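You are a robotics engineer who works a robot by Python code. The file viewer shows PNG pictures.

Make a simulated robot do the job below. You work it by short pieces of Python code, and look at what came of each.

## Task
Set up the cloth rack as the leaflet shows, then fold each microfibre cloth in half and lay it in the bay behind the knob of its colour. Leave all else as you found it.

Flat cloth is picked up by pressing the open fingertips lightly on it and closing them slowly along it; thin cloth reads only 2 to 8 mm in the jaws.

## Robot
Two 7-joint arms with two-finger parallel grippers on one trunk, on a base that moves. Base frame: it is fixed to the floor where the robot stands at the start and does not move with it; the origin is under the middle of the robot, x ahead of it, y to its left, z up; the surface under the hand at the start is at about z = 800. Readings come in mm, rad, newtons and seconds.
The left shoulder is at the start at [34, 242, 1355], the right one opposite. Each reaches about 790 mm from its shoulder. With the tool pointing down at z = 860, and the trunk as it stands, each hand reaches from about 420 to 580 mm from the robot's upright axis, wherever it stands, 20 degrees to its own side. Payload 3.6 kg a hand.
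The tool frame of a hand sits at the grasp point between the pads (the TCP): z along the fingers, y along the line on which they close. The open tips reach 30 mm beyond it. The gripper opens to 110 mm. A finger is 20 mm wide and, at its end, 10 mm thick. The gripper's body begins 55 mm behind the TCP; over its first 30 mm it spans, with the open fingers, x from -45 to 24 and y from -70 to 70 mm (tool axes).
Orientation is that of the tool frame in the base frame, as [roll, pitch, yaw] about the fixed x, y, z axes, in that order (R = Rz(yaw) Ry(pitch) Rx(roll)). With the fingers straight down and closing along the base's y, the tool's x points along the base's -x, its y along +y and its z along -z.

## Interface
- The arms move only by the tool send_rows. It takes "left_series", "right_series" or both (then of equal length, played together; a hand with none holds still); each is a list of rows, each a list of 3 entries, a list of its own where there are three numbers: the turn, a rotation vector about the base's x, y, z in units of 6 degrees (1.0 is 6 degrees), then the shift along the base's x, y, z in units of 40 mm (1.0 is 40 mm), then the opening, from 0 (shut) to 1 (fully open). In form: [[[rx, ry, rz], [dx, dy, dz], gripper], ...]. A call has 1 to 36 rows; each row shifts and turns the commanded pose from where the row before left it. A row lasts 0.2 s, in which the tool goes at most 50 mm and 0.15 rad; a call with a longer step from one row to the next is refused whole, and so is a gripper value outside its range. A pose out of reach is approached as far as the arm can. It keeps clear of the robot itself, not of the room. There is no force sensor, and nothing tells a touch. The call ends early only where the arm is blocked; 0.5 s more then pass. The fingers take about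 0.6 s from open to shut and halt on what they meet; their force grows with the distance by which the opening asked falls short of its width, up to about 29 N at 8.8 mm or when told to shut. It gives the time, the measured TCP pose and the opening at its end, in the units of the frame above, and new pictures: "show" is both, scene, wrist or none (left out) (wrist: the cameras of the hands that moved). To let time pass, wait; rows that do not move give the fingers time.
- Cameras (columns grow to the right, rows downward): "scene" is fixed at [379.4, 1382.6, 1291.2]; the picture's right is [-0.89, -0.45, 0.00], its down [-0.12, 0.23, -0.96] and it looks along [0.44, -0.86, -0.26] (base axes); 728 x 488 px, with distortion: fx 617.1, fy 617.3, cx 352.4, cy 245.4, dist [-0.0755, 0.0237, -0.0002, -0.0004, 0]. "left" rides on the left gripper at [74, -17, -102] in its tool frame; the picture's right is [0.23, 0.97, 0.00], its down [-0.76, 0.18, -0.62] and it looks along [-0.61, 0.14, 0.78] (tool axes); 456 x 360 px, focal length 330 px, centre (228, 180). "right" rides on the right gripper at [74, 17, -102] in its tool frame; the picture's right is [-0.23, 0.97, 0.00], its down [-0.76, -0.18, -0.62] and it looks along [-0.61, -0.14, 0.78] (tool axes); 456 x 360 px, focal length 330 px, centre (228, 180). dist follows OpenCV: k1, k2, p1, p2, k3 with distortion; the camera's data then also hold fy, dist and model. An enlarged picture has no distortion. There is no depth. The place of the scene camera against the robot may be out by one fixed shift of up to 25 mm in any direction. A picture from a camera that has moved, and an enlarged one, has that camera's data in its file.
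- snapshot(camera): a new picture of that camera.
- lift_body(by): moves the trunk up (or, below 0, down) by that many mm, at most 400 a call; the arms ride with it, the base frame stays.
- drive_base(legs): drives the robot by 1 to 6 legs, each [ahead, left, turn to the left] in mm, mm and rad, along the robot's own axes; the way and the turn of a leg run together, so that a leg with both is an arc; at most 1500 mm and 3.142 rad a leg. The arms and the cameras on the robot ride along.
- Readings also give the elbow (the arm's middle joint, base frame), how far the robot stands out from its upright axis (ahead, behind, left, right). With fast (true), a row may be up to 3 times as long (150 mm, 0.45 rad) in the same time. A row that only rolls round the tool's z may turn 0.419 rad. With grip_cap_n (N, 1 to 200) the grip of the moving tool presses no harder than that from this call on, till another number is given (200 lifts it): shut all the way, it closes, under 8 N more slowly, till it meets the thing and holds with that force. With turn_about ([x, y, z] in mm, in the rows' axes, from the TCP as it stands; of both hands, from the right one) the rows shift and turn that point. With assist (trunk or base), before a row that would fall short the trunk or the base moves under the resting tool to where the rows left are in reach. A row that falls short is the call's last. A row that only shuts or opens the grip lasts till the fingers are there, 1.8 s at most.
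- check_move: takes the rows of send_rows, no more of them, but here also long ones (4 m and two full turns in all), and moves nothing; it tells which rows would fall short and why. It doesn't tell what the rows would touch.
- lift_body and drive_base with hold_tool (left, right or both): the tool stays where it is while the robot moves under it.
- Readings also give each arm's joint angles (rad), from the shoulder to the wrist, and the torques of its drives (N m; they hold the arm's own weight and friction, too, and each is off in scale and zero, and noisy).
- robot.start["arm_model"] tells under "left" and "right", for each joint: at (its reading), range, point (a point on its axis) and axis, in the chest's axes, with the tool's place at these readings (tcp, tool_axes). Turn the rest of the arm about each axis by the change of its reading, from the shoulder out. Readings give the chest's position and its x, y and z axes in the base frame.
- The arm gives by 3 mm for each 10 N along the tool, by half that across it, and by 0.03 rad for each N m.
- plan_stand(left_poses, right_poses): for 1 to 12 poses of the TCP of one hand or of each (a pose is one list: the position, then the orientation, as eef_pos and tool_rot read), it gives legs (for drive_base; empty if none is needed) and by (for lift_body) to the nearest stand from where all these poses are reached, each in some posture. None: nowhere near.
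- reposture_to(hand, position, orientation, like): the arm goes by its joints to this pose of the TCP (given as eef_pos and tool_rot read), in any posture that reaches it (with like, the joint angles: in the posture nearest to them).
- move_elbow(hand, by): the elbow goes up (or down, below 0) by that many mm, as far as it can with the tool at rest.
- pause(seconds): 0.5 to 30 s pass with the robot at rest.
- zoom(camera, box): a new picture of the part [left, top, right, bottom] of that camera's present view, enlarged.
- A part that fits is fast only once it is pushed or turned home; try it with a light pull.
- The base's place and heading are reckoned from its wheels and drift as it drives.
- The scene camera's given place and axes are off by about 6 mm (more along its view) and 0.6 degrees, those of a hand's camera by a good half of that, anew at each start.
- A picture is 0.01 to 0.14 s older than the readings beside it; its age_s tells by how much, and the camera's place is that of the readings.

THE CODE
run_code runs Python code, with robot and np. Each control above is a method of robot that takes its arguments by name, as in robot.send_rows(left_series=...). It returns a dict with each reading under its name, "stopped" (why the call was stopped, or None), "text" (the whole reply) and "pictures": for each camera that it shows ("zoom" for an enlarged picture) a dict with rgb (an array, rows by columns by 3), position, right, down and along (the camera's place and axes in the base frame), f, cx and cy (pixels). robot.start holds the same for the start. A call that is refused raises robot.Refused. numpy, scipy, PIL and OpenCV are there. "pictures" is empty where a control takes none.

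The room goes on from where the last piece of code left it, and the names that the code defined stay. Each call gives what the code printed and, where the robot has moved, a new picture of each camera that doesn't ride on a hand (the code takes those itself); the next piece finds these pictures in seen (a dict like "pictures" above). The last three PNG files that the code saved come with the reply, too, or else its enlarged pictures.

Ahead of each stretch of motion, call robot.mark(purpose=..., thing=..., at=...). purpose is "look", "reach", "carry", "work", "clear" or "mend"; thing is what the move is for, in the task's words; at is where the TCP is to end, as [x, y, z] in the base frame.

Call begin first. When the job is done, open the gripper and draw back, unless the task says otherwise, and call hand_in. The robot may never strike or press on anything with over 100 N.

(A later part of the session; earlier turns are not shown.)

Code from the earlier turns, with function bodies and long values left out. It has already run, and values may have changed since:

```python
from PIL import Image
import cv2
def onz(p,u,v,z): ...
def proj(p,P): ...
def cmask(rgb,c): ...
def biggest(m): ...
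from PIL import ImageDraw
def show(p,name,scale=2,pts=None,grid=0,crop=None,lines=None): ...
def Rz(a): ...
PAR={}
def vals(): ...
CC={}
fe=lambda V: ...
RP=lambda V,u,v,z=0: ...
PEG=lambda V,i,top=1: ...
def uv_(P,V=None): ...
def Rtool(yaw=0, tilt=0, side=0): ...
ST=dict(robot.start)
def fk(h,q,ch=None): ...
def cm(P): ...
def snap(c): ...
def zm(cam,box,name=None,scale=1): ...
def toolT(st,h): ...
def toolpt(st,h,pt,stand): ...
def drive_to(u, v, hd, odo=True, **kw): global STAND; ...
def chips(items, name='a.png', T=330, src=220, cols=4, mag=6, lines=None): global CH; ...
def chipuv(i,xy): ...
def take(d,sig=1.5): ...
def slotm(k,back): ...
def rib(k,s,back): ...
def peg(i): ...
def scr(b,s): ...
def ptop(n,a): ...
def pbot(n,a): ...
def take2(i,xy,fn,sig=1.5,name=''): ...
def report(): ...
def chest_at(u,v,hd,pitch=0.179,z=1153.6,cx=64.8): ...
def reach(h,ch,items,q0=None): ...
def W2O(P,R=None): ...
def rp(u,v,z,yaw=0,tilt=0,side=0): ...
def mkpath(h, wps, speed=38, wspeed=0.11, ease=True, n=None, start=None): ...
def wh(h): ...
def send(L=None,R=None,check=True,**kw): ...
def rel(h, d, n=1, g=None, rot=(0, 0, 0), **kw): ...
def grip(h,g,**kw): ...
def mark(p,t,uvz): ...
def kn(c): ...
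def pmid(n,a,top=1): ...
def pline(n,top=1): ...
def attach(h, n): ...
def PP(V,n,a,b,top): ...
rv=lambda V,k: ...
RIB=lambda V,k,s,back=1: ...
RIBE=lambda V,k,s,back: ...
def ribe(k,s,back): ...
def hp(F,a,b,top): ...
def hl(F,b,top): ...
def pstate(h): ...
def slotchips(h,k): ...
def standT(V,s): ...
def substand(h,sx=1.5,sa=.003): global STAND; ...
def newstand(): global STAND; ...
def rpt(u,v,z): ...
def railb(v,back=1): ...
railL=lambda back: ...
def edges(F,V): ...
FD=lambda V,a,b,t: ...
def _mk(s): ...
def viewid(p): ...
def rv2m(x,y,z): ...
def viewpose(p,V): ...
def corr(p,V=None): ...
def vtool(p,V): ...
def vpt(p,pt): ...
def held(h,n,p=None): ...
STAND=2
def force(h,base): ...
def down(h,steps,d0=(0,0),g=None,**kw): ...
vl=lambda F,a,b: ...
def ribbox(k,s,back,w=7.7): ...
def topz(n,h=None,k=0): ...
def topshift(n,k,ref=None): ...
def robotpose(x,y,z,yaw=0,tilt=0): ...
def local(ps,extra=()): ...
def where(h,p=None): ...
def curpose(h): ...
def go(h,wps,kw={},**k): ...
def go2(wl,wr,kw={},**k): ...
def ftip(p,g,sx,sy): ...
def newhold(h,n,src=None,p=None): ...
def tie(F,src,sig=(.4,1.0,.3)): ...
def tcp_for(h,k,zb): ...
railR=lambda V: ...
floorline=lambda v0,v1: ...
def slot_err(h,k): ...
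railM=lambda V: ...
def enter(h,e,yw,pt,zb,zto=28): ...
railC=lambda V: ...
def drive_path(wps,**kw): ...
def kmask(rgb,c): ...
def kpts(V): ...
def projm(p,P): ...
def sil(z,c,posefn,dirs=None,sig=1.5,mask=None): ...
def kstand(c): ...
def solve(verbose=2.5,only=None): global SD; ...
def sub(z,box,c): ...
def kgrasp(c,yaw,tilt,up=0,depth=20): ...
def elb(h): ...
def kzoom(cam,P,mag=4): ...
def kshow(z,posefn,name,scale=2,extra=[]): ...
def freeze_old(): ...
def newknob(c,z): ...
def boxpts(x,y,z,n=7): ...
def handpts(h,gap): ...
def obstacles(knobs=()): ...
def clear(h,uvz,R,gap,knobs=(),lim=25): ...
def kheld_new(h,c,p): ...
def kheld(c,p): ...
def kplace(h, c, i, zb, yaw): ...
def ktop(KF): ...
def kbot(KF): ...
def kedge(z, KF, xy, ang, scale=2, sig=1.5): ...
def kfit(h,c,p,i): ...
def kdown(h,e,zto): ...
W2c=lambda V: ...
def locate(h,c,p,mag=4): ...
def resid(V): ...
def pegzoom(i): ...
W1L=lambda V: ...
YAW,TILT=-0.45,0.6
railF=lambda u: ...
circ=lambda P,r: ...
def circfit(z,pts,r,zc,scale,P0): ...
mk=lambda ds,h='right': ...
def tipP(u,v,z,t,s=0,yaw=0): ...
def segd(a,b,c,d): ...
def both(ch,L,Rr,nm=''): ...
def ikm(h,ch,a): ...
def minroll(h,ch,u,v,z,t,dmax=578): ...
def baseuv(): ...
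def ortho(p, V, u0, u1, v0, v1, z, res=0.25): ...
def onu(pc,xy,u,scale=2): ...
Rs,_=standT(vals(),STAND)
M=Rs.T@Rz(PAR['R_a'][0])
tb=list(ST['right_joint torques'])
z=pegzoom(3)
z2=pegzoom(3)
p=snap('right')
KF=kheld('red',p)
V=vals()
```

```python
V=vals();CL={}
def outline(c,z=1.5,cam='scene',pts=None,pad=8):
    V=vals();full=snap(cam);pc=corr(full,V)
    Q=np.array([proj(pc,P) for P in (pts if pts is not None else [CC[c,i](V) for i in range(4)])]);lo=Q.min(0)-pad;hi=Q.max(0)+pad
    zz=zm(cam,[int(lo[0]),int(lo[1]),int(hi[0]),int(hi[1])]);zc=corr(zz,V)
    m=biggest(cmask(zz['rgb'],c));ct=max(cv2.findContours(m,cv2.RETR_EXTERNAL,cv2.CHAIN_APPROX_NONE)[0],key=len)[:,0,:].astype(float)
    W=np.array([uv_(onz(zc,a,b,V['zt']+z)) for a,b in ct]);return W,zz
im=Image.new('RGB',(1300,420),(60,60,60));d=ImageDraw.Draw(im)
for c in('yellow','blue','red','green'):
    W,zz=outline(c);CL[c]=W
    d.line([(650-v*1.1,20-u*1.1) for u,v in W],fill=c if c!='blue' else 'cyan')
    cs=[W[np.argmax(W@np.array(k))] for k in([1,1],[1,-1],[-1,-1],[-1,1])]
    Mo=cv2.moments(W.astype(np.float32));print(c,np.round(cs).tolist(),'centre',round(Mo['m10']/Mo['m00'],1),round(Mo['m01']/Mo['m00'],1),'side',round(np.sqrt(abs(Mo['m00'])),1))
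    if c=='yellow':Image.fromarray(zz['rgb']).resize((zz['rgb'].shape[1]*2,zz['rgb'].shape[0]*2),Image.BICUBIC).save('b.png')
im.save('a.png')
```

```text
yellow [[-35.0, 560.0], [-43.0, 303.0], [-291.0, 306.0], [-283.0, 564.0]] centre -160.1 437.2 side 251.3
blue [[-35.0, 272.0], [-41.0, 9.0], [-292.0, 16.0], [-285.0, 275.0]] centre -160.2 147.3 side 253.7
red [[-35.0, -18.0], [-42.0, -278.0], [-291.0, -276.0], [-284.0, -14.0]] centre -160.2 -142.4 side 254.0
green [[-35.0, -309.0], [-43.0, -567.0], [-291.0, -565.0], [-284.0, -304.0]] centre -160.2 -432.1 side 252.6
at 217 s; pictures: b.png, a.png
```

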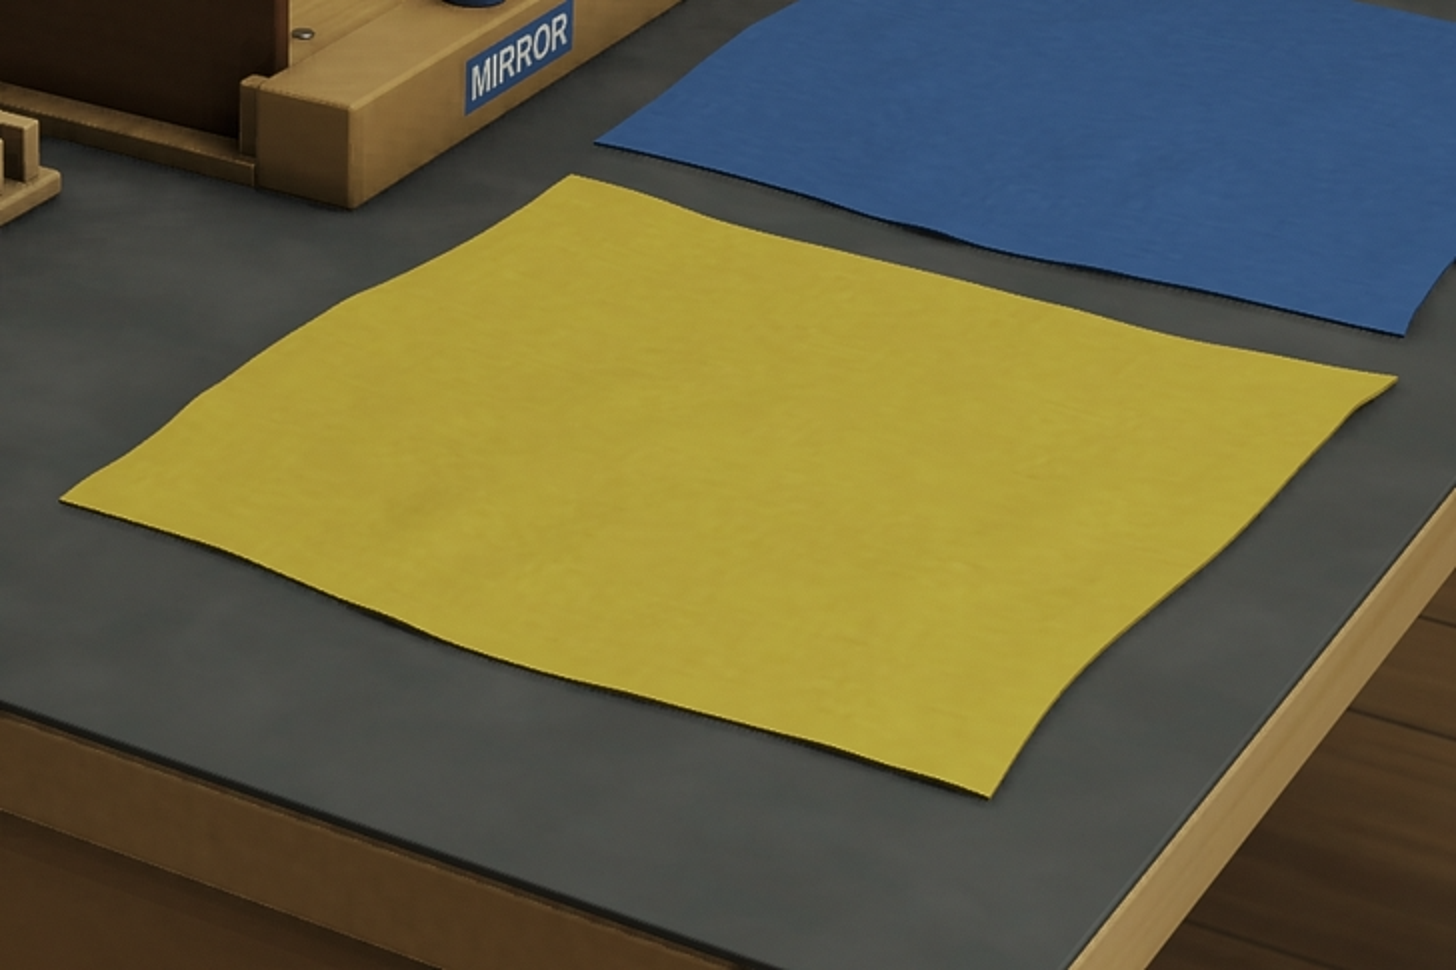

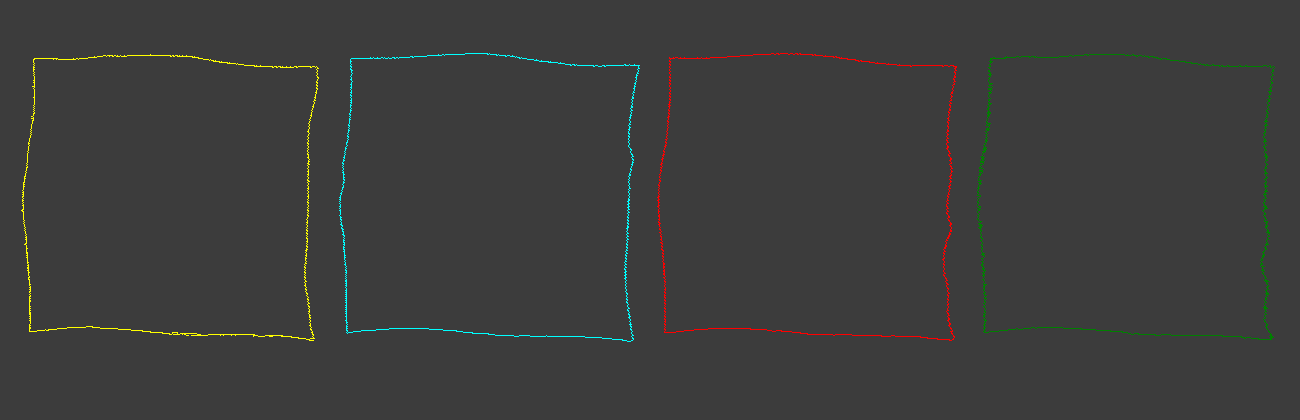

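```python
def tp(u,v,z,t=.45,s=0,yaw=0):return W2O(*tipP(u,v,z,t,s,yaw))
def tips(h):
    x,a=where(h);R=Rz(-PAR['R_a'][0])@Rtool(*a);return (x+30*R[:,2]).round(1)
mark('clear','red knob',(5,-255,120))
down('right',[2.6]);grip('right',0.4)
vc=-145;UN,UF=-258,-64
wl=[(*rp(-520,200,170,.6,.2),.45),(*tp(-300,-95,85,.42,0,.08),.4),(*tp(UN,vc,22),.4,22)]
wr=[(*rp(2,-256,120,.2,.36),.4,22),(*tp(-45,-185,85,.42,0,.06),.4,22),(*tp(UF,vc,22),.4,18)]
sl,sr=curpose('left'),curpose('right')
n=max(len(mkpath('left',wl,start=sl)),len(mkpath('right',wr,start=sr)));print(n)
L,R_=mkpath('left',wl,n=n,start=sl),mkpath('right',wr,n=n,start=sr)
print(robot.check_move(left_series=L,right_series=R_)['text'])
```

```text
t=217.4 rows 1   chest z 1155.6
right uvz 9.7 -259.7 74.3  yaw 0.1961 tilt 0.3523 side -0.0012 gap 26.2 q [ 1.25  0.8  -1.13  1.48  1.46 -1.64  1.33]
t=218.1 rows 1   chest z 1155.5
right uvz 9.1 -256.6 73.2  yaw 0.1968 tilt 0.3512 side 0.0003 gap 44.0 q [ 1.25  0.79 -1.13  1.48  1.46 -1.64  1.33]
22
left hand would fall short: row 5, 6, 7, 8, 9, 10, 11, 12, 13, 14, 15, 16, 17, 18, 19, 20 (row 5: joint 4 at its end (1 is at the shoulder); short by 34.0 mm and 0.087 rad; another posture of the arm reaches the last pose; with assist the robot looks for a place from which the rows are in reach)
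at 218 s; pictures: scene
```

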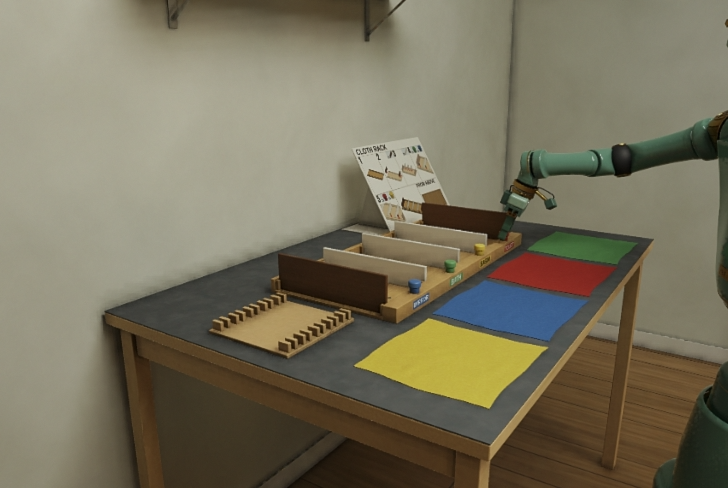

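```python
wl=[(*rp(-500,350,185,.8,.08),.47),(*rp(-340,190,155,.45,.22),.44),(*tp(-265,-40,90,.38,0,.12),.4),(*tp(UN,vc,22),.4,26)]
n=max(len(mkpath('left',wl,start=sl,speed=42)),len(mkpath('right',wr,start=sr)));print(n)
L,R_=mkpath('left',wl,n=n,start=sl,speed=42),mkpath('right',wr,n=n,start=sr)
t=robot.check_move(left_series=L,right_series=R_)['text'];print(t)
if 'every row is in reach' in t:
    mark('reach','red cloth',(UF-13,vc,30))
    send(L,R_);elb('left');elb('right');print(tips('left'),tips('right'))
    V=vals()
    for h,nm in(('left','a.png'),('right','b.png')):
        p=snap(h);show(corr(p),nm,2,lines=[[RP(V,u,v,1.5) for u,v in CL['red'][::6] if u>(-330 if h=='left' else -130) and abs(u)>0][:0]],pts=[RP(V,u,v,1.5) for u,v in CL['red'][::25]])
```

```text
23
every row is in reach
t=223.2 rows 23   chest z 1155.3
left uvz -270.0 -147.5 49.4  yaw 0.0011 tilt 0.4468 side 0.0012 gap 44.5 q [ 1.34  0.01 -1.65  1.8   1.29 -1.83  1.98]
right uvz -76.4 -147.2 48.2  yaw 0.0011 tilt 0.4449 side -0.0016 gap 44.0 q [ 1.25  0.56 -1.3   1.64  1.3  -1.86  2.03]
   elbow uvz [-433.  130.] 226
   elbow uvz [-223. -431.] 229
[-257.1 -147.4   22.3] [ -63.5 -147.2   21.1]
at 223 s; pictures: scene, a.png, b.png
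```

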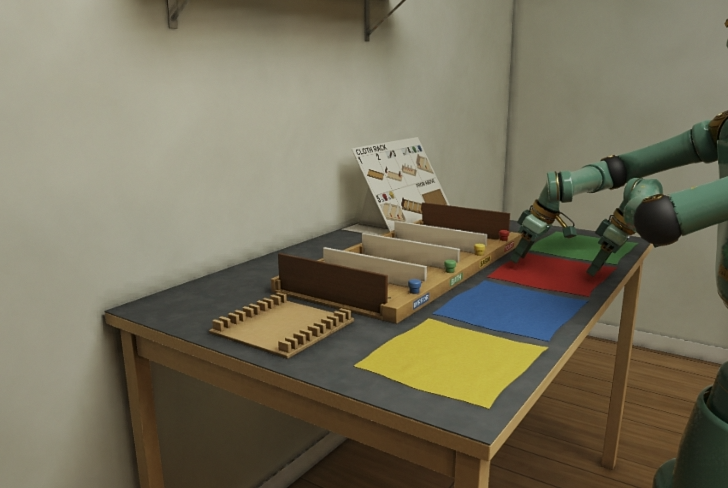

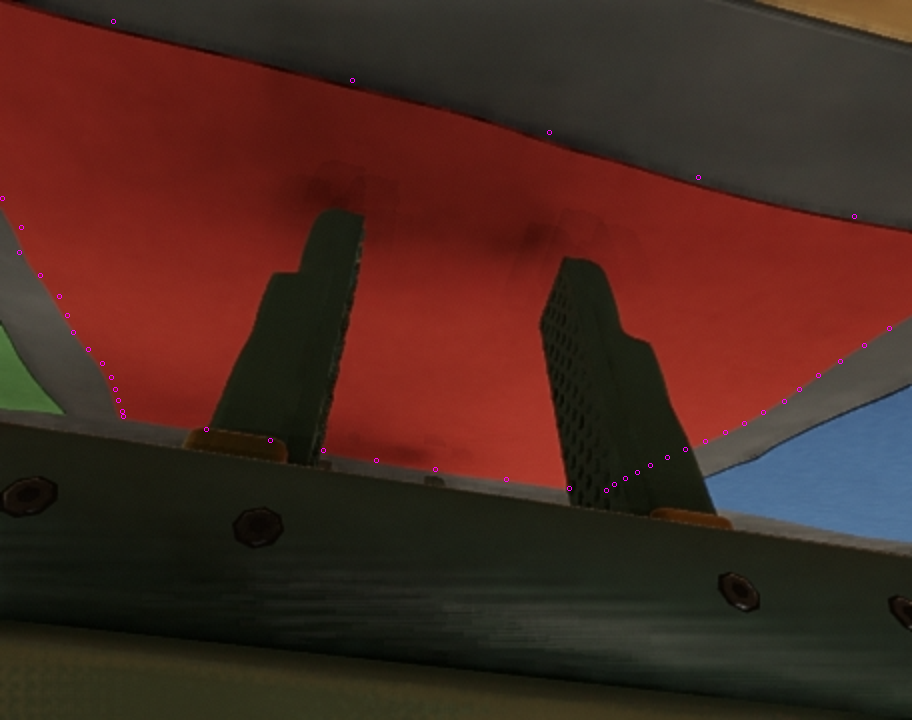

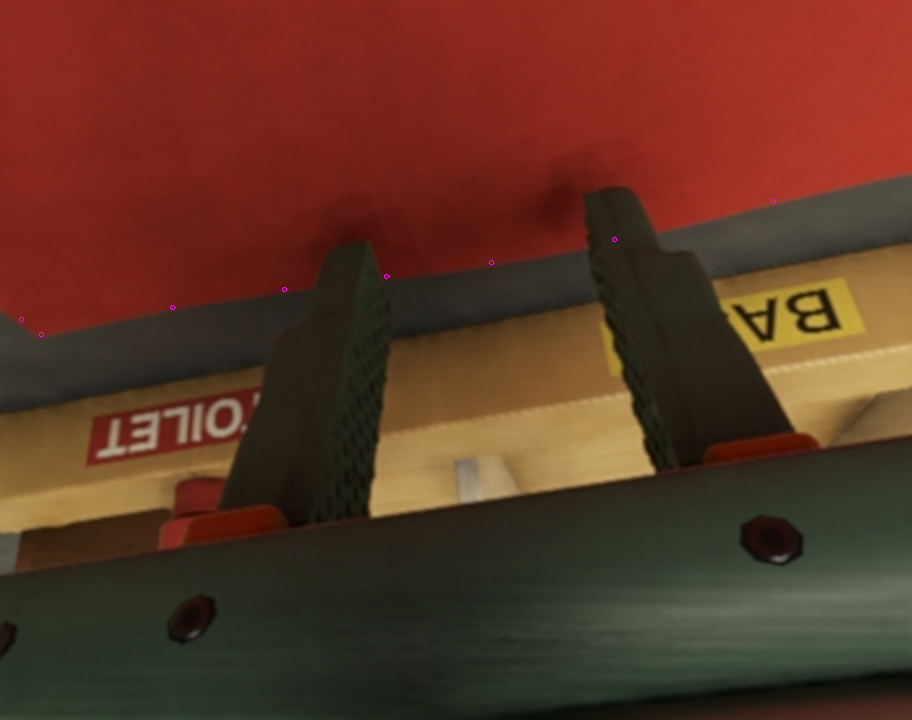

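```python
def setM():
    global M
    Rs,_=standT(vals(),STAND);M=Rs.T@Rz(PAR['R_a'][0])
setM()
tbl,tbr=list(ST['left_joint torques']),list(ST['right_joint torques'])
def press_rows(h,d,tot):
    return mk([(d[0]*a,d[1]*a,-tot*b) for a,b in((.5,.35),(.5,.35),(0,.2),(0,.1))],h)
send(press_rows('left',(1,1.5),19.5),press_rows('right',(0,1.5),19))
force('left',tbl);force('right',tbr);print(tips('left'),tips('right'))
z=zm('scene',[480,205,640,300]);Image.fromarray(z['rgb']).resize((z['rgb'].shape[1]*2,z['rgb'].shape[0]*2),Image.BICUBIC).save('a.png')
```

```text
t=224.2 rows 4   chest z 1155.0
left uvz -270.7 -144.6 32.5  yaw 0.0011 tilt 0.4535 side -0.0019 gap 44.5 q [ 1.31  0.02 -1.67  1.78  1.23 -1.78  1.94]
right uvz -77.4 -146.1 33.0  yaw -0.0012 tilt 0.4502 side 0.0014 gap 44.0 q [ 1.22  0.55 -1.31  1.61  1.25 -1.81  2.01]
   push (u,v,z) N [ -0.8   0.5 -10.4] dtau [-3.51  1.3  -3.45 -1.64  1.01  0.19  0.  ]
   push (u,v,z) N [-2.5 -0.5 -7.6] dtau [-4.47 -1.08 -3.38 -0.66  0.99  0.18  0.1 ]
[-257.5 -144.6    5.5] [ -64.4 -146.1    6. ]
at 224 s; pictures: scene, a.png
```

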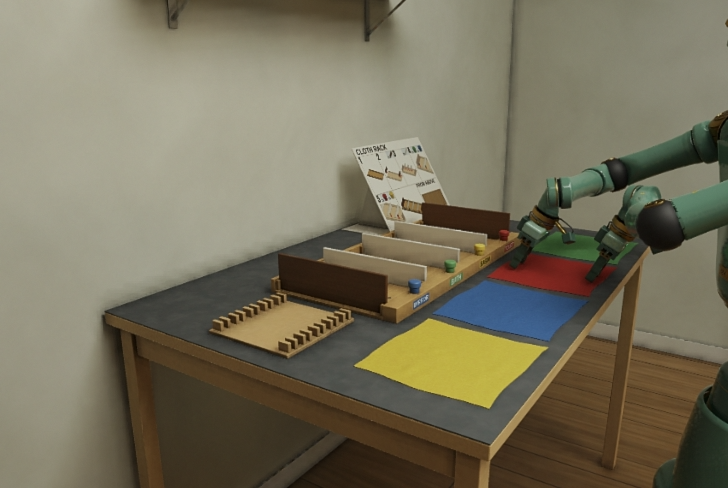

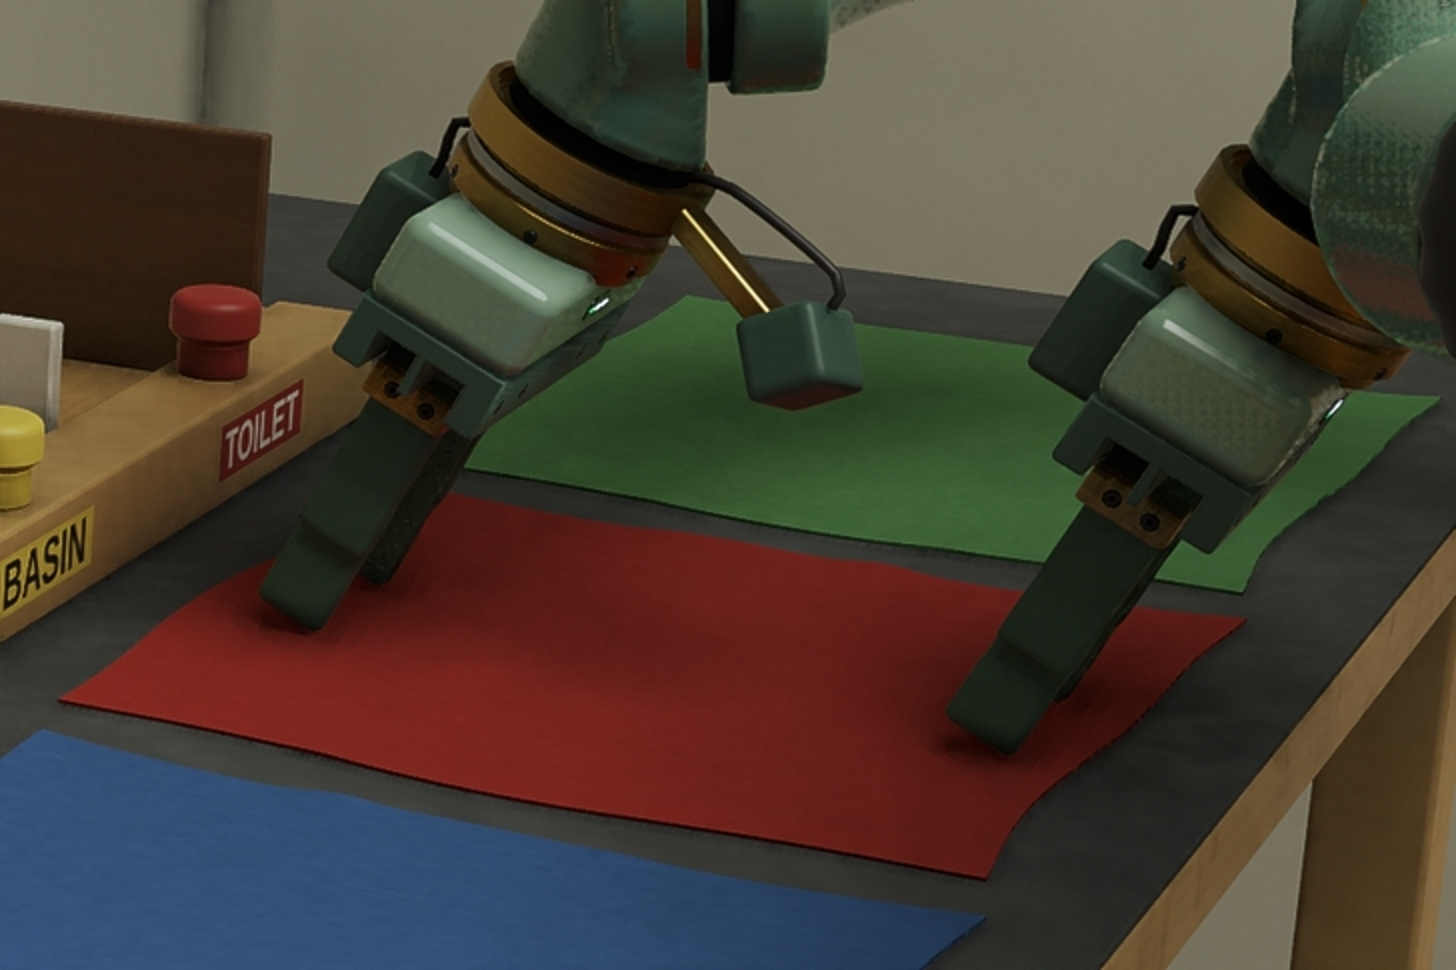

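```python
mark('work','red cloth',(UF-13,vc,32))
def close_rows(g0=.4,n=8):return [[[0.,0.,0.],[0.,0.,0.],float(g)] for g in list(np.linspace(g0,0,n+1)[1:])]
send(close_rows(),close_rows(),check=False)
force('left',tbl);force('right',tbr);print(tips('left'),tips('right'))
def szoom(box,name='a.png',s=2):
    z=zm('scene',box);Image.fromarray(z['rgb']).resize((int(z['rgb'].shape[1]*s),int(z['rgb'].shape[0]*s)),Image.BICUBIC).save(name);return z
def hands(name='b.png',s=1.6):
    a=np.hstack([snap('left')['rgb'],snap('right')['rgb']]);Image.fromarray(a).resize((int(a.shape[1]*s),int(a.shape[0]*s)),Image.BICUBIC).save(name)
szoom([480,205,640,300]);hands()
```

```text
t=232.2 rows 8   chest z 1154.7
left uvz -269.4 -143.3 34.0  yaw 0.0051 tilt 0.4540 side -0.0013 gap 6.3 q [ 1.31  0.02 -1.67  1.78  1.23 -1.78  1.95]
right uvz -78.1 -145.4 33.8  yaw 0.0058 tilt 0.4521 side 0.0085 gap 2.1 q [ 1.22  0.55 -1.3   1.62  1.24 -1.8   2.  ]
   push (u,v,z) N [-1.1 -0.8 -8.5] dtau [-3.1   0.04 -2.93 -1.26  0.96  0.3   0.01]
   push (u,v,z) N [ 1.3 -1.9 -7.1] dtau [-3.63  1.4  -2.11 -1.48  0.28 -0.2   0.04]
[-256.2 -143.3    7. ] [ -64.9 -145.1    6.9]
at 232 s; pictures: scene, a.png, b.png
```

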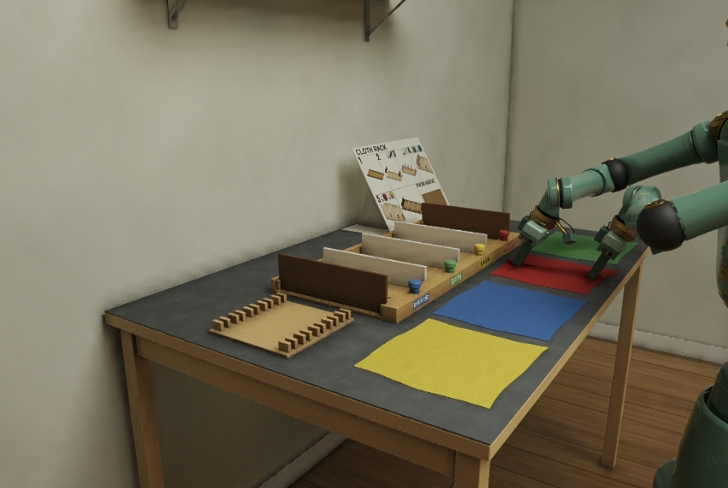

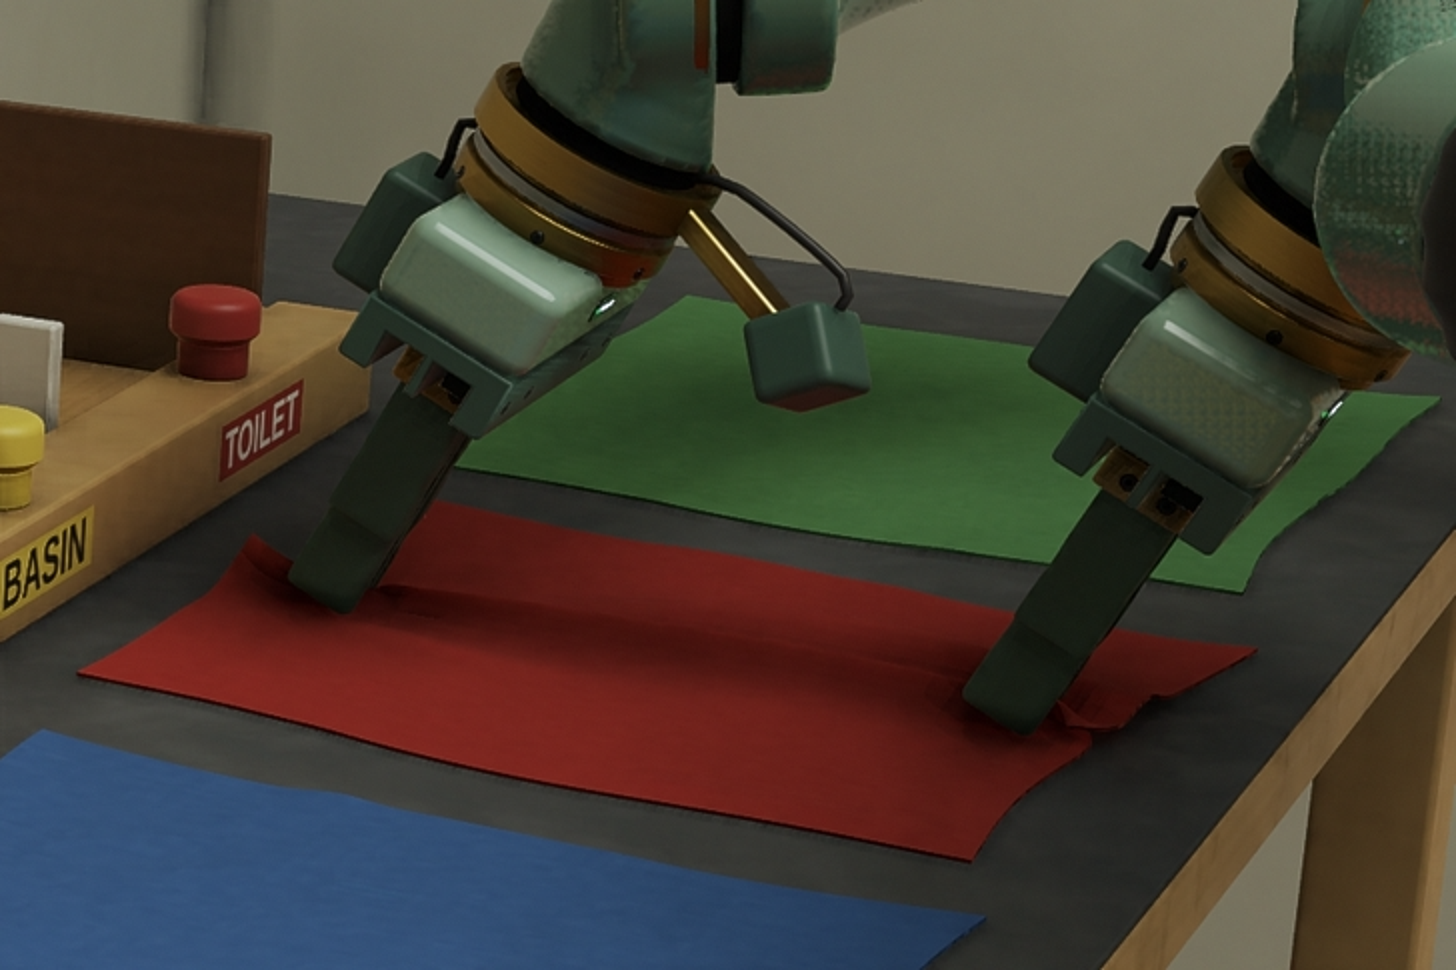

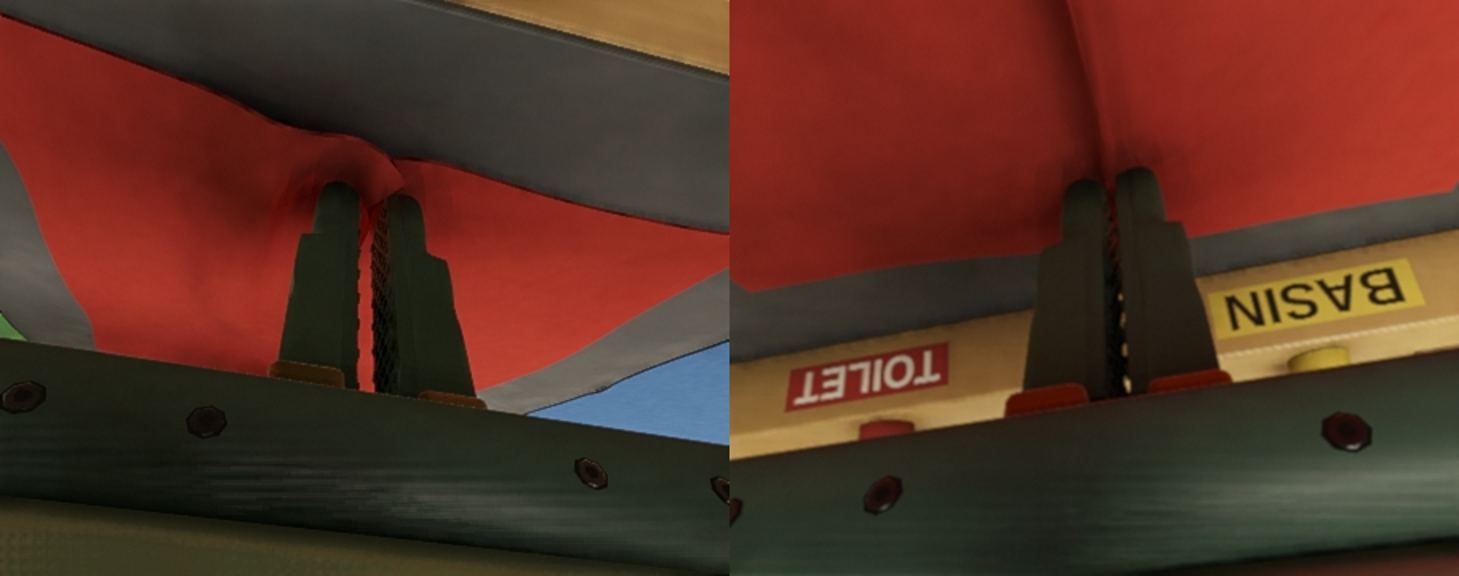

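```python
a=zm('left',[170,60,290,155])['rgb'];b=zm('right',[175,50,295,145])['rgb']
Image.fromarray(np.hstack([a,b])).resize((1460,576),Image.BICUBIC).save('a.png')
a=zm('scene',[575,260,625,293])['rgb'];b=zm('scene',[495,248,545,281])['rgb']
x=np.clip(np.hstack([a,b]).astype(float)*1.7,0,255).astype(np.uint8);Image.fromarray(x).save('b.png')
```

```text
at 232 s; pictures: a.png, b.png
```

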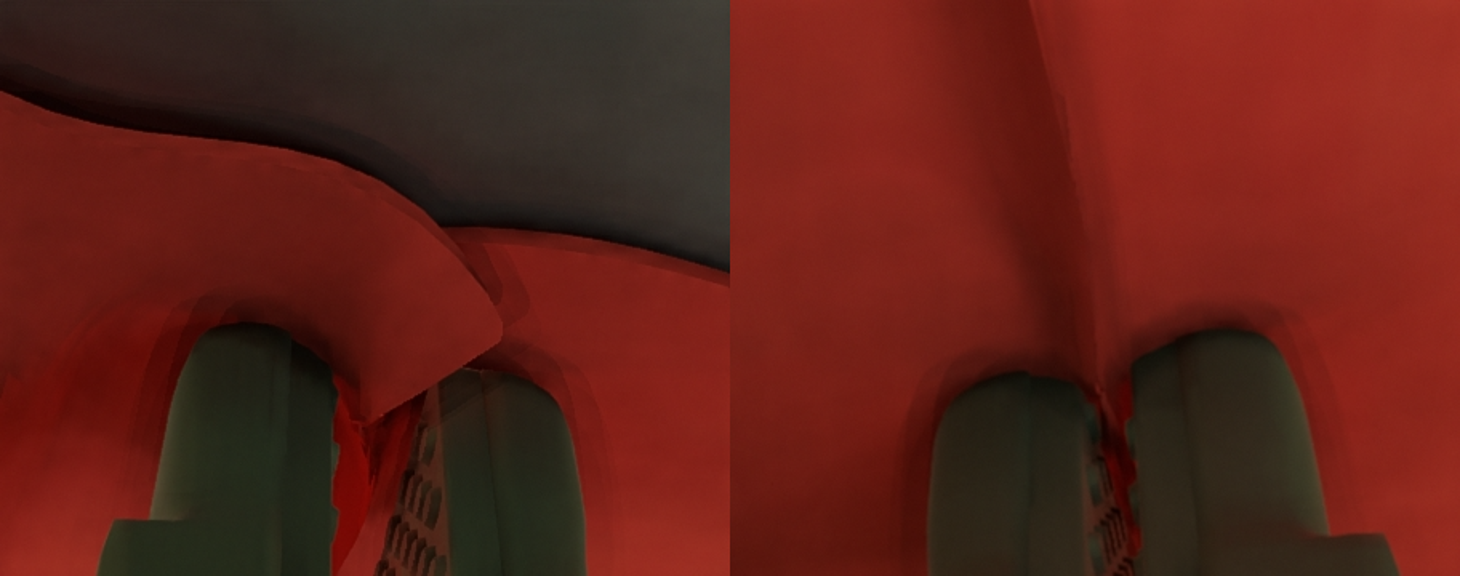

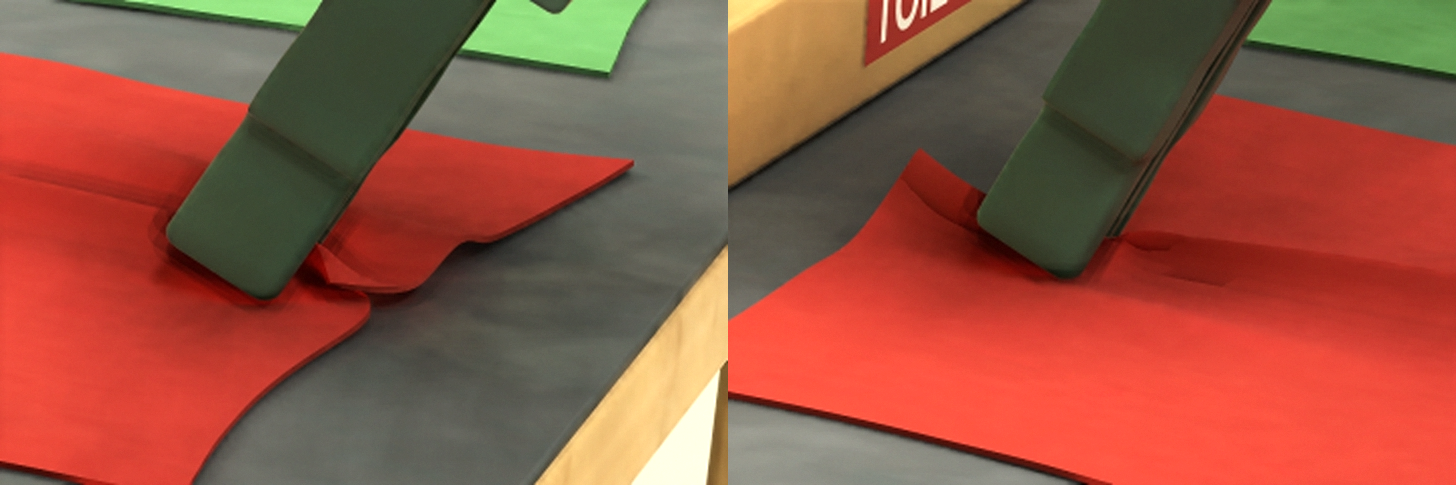

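```python
mark('work','red cloth',(UF-13,vc,200))
st=[(0,0,s) for s in(5,9,13,16,16,12)]
send(mk(st,'left'),mk(st,'right'))
print(tips('left'),tips('right'))
szoom([480,195,640,300]);hands()
```

```text
t=234.2 rows 6   chest z 1155.5
left uvz -269.4 -144.9 101.2  yaw -0.0040 tilt 0.4511 side -0.0009 gap 1.9 q [ 1.44  0.01 -1.58  1.86  1.45 -1.92  2.02]
right uvz -77.3 -143.7 102.4  yaw 0.0045 tilt 0.4484 side 0.0009 gap 2.1 q [ 1.33  0.57 -1.26  1.7   1.45 -2.    2.09]
[-256.4 -145.    74.3] [ -64.3 -143.6   75.4]
at 234 s; pictures: scene, a.png, b.png
```

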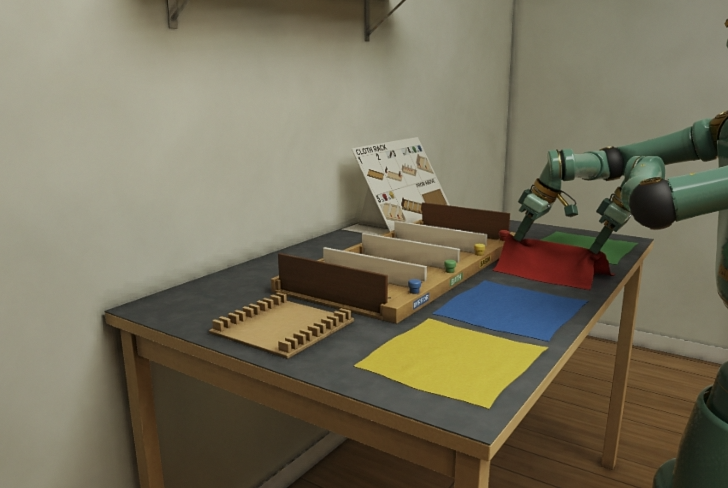

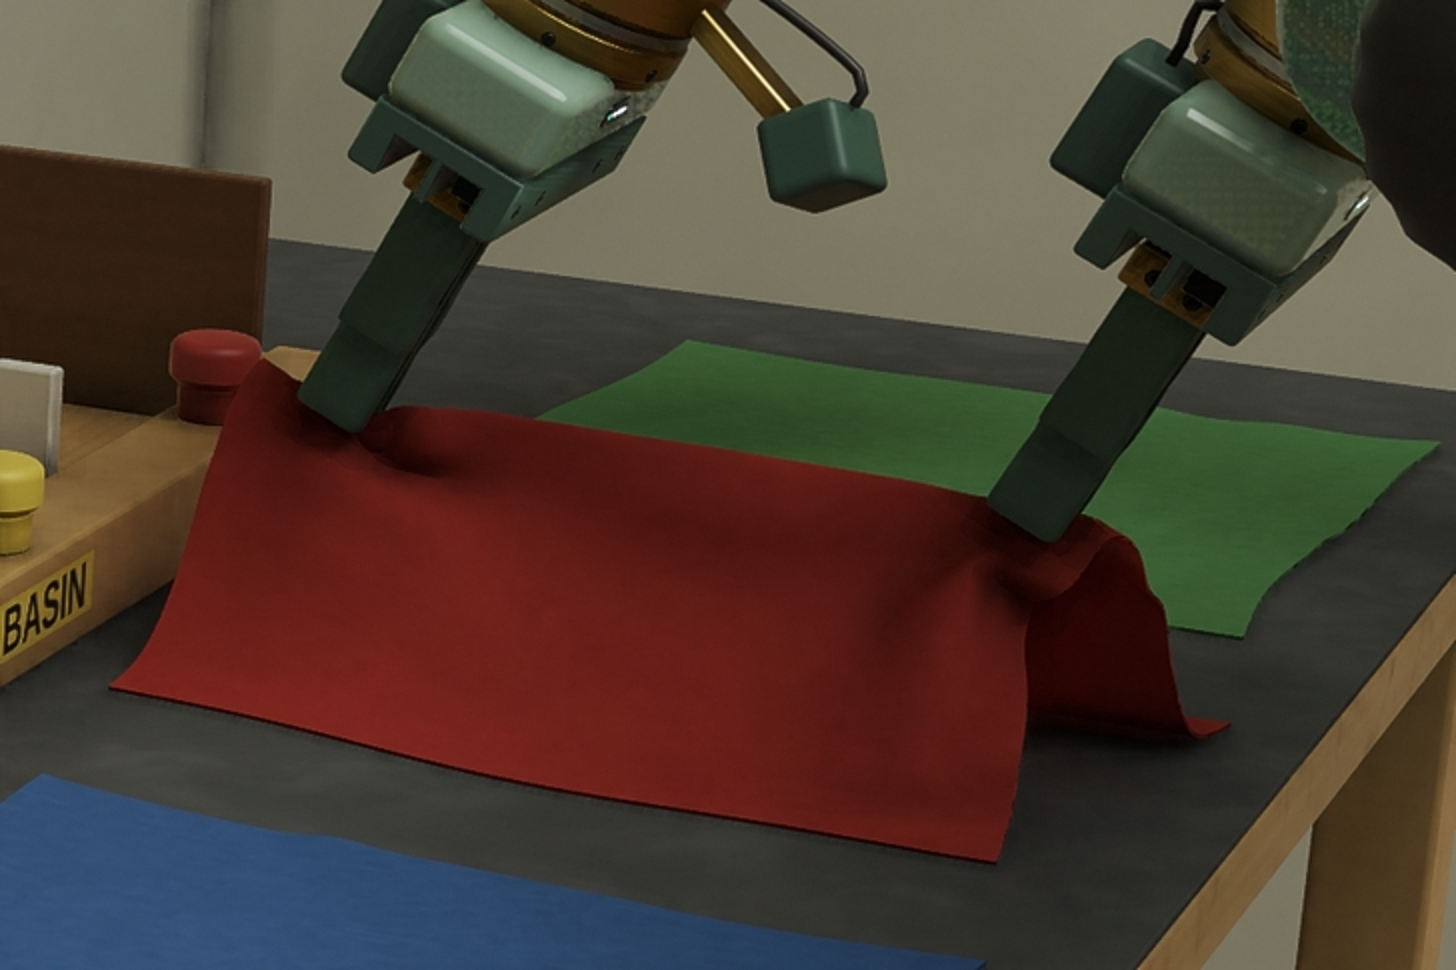

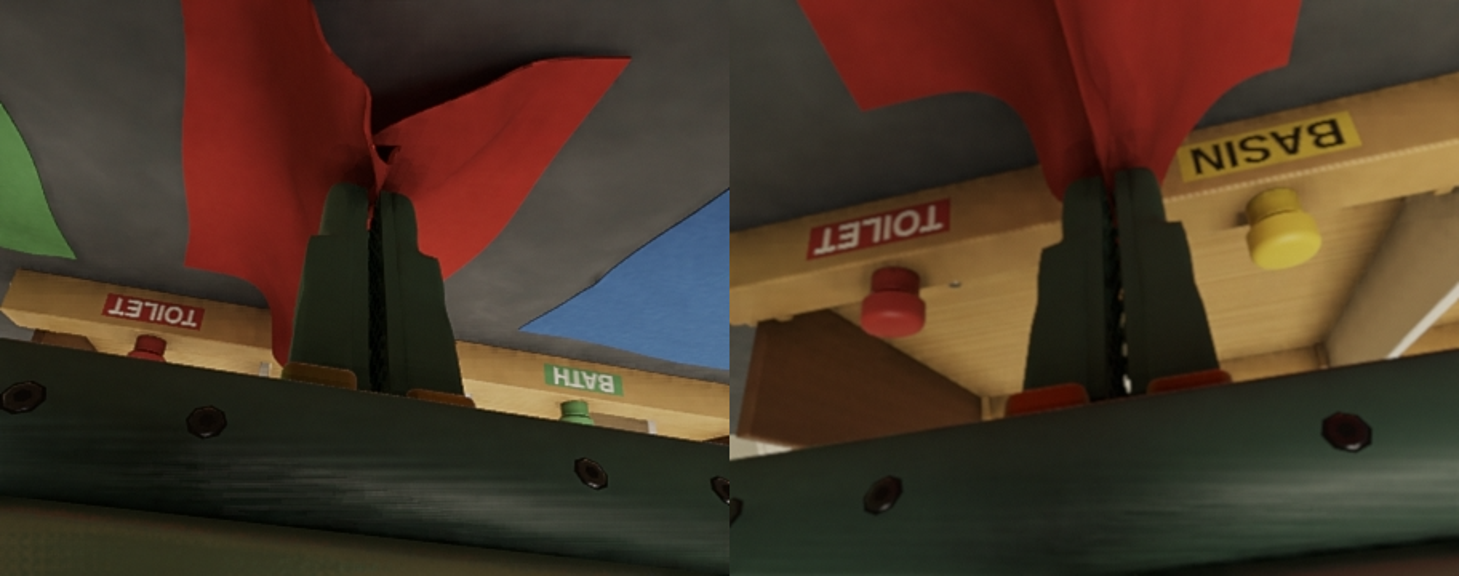

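```python
mark('carry','red cloth',(120,-150,240))
def both_to(wps,speed=30,kw={},dry=False,gs=None):
    # wps: (du of both from the pinch places, v, z, left roll, right roll[, speed])
    wl=[(*tp(UN+w[0],w[1],w[2],TILT,w[3]),None,*w[5:]) for w in wps];wr=[(*tp(UF+w[0],w[1],w[2],TILT,w[4]),None,*w[5:]) for w in wps]
    sl,sr=curpose('left'),curpose('right')
    n=max(len(mkpath('left',wl,start=sl,speed=speed)),len(mkpath('right',wr,start=sr,speed=speed)))
    L,R=mkpath('left',wl,n=n,start=sl,speed=speed),mkpath('right',wr,n=n,start=sr,speed=speed)
    if dry:print(n,robot.check_move(left_series=L,right_series=R)['text']);return
    send(L,R,**kw);print(tips('left'),tips('right'))
TILT=.45
both_to([(8,-145,140,0,0,22),(70,-148,205,0,0),(140,-150,215,0,0)])
szoom([450,150,640,290]);hands()
```

```text
t=236.8 rows 11   chest z 1155.8
left uvz -132.0 -149.8 240.9  yaw 0.0057 tilt 0.4511 side -0.0038 gap 1.9 q [ 1.69 -0.24 -1.28  1.2   1.65 -1.91  1.56]
right uvz 62.2 -150.6 240.7  yaw -0.0004 tilt 0.4494 side -0.0016 gap 2.1 q [ 1.64  0.39 -1.1   1.03  1.52 -1.98  1.56]
[-118.8 -149.6  213.5] [  75.3 -150.8  213.6]
at 238 s; pictures: scene, a.png, b.png
```

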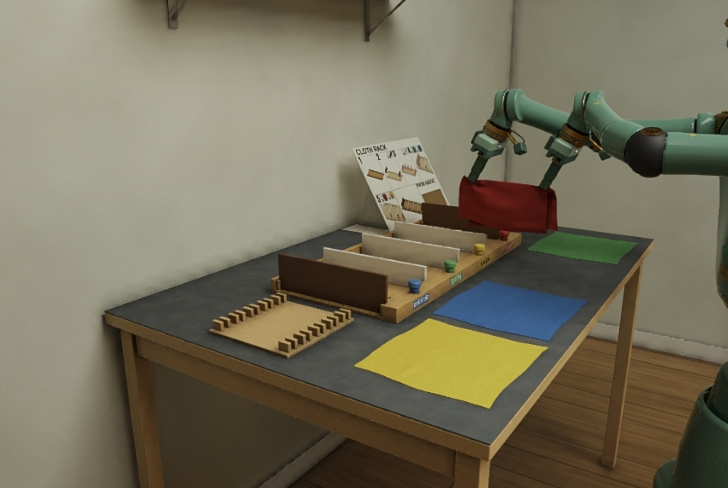

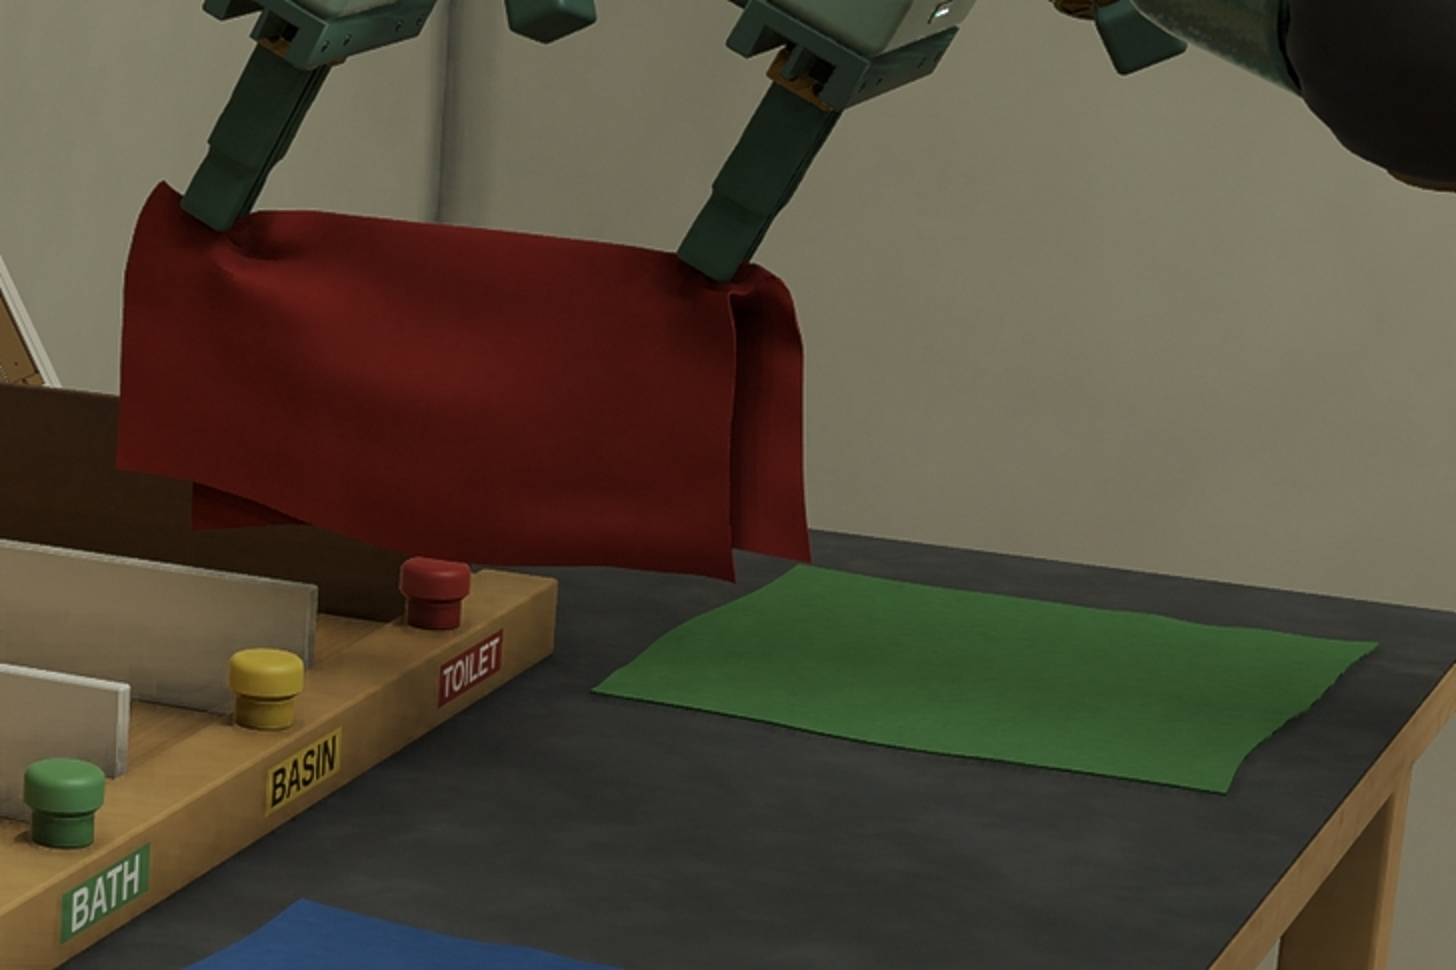

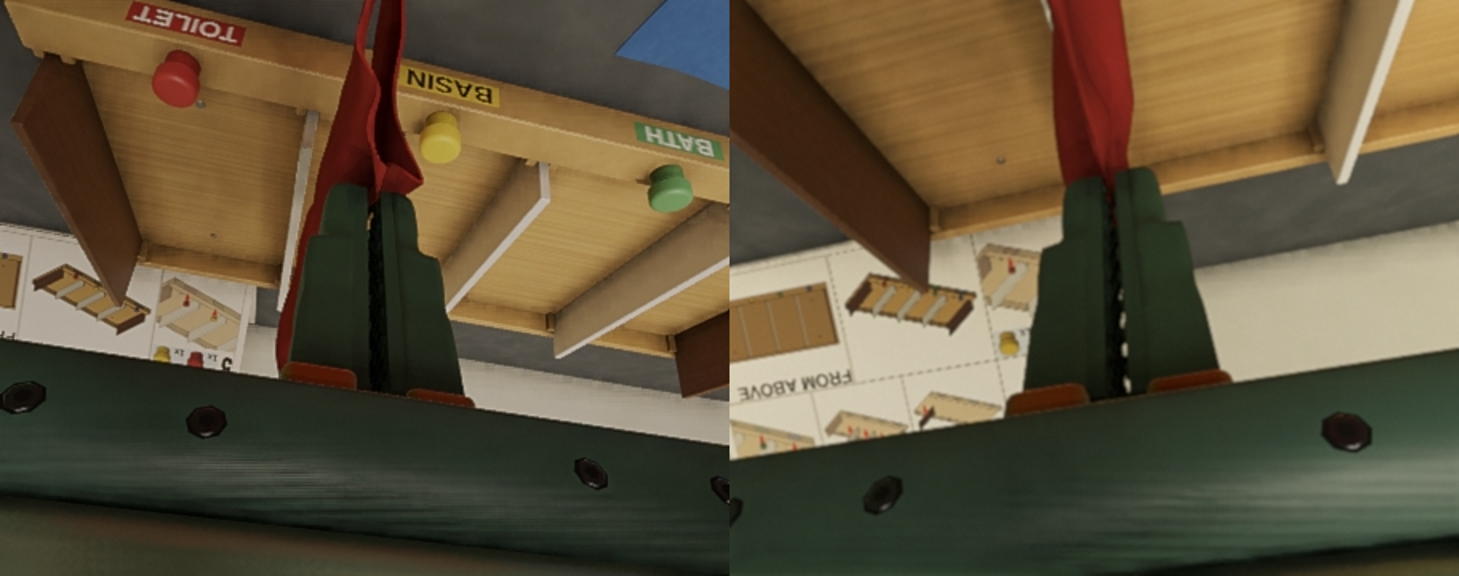

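```python
def bright(a,k=1.8):return np.clip(a.astype(float)*k,0,255).astype(np.uint8)
z1=zm('scene',[445,170,505,230]);z2=zm('scene',[520,178,580,238])
print(z1['rgb'].shape)
Image.fromarray(bright(np.hstack([z1['rgb'],z2['rgb']]),2.4)).resize((1460,730),Image.BICUBIC).save('a.png')
z3=zm('left',[160,0,300,140]);z4=zm('right',[160,0,300,140]);print(z3['rgb'].shape)
Image.fromarray(bright(np.hstack([z3['rgb'],z4['rgb']]),1.3)).resize((1460,730),Image.BICUBIC).save('b.png')
```

```text
(485, 728, 3)
(360, 456, 3)
at 238 s; pictures: a.png, b.png
```

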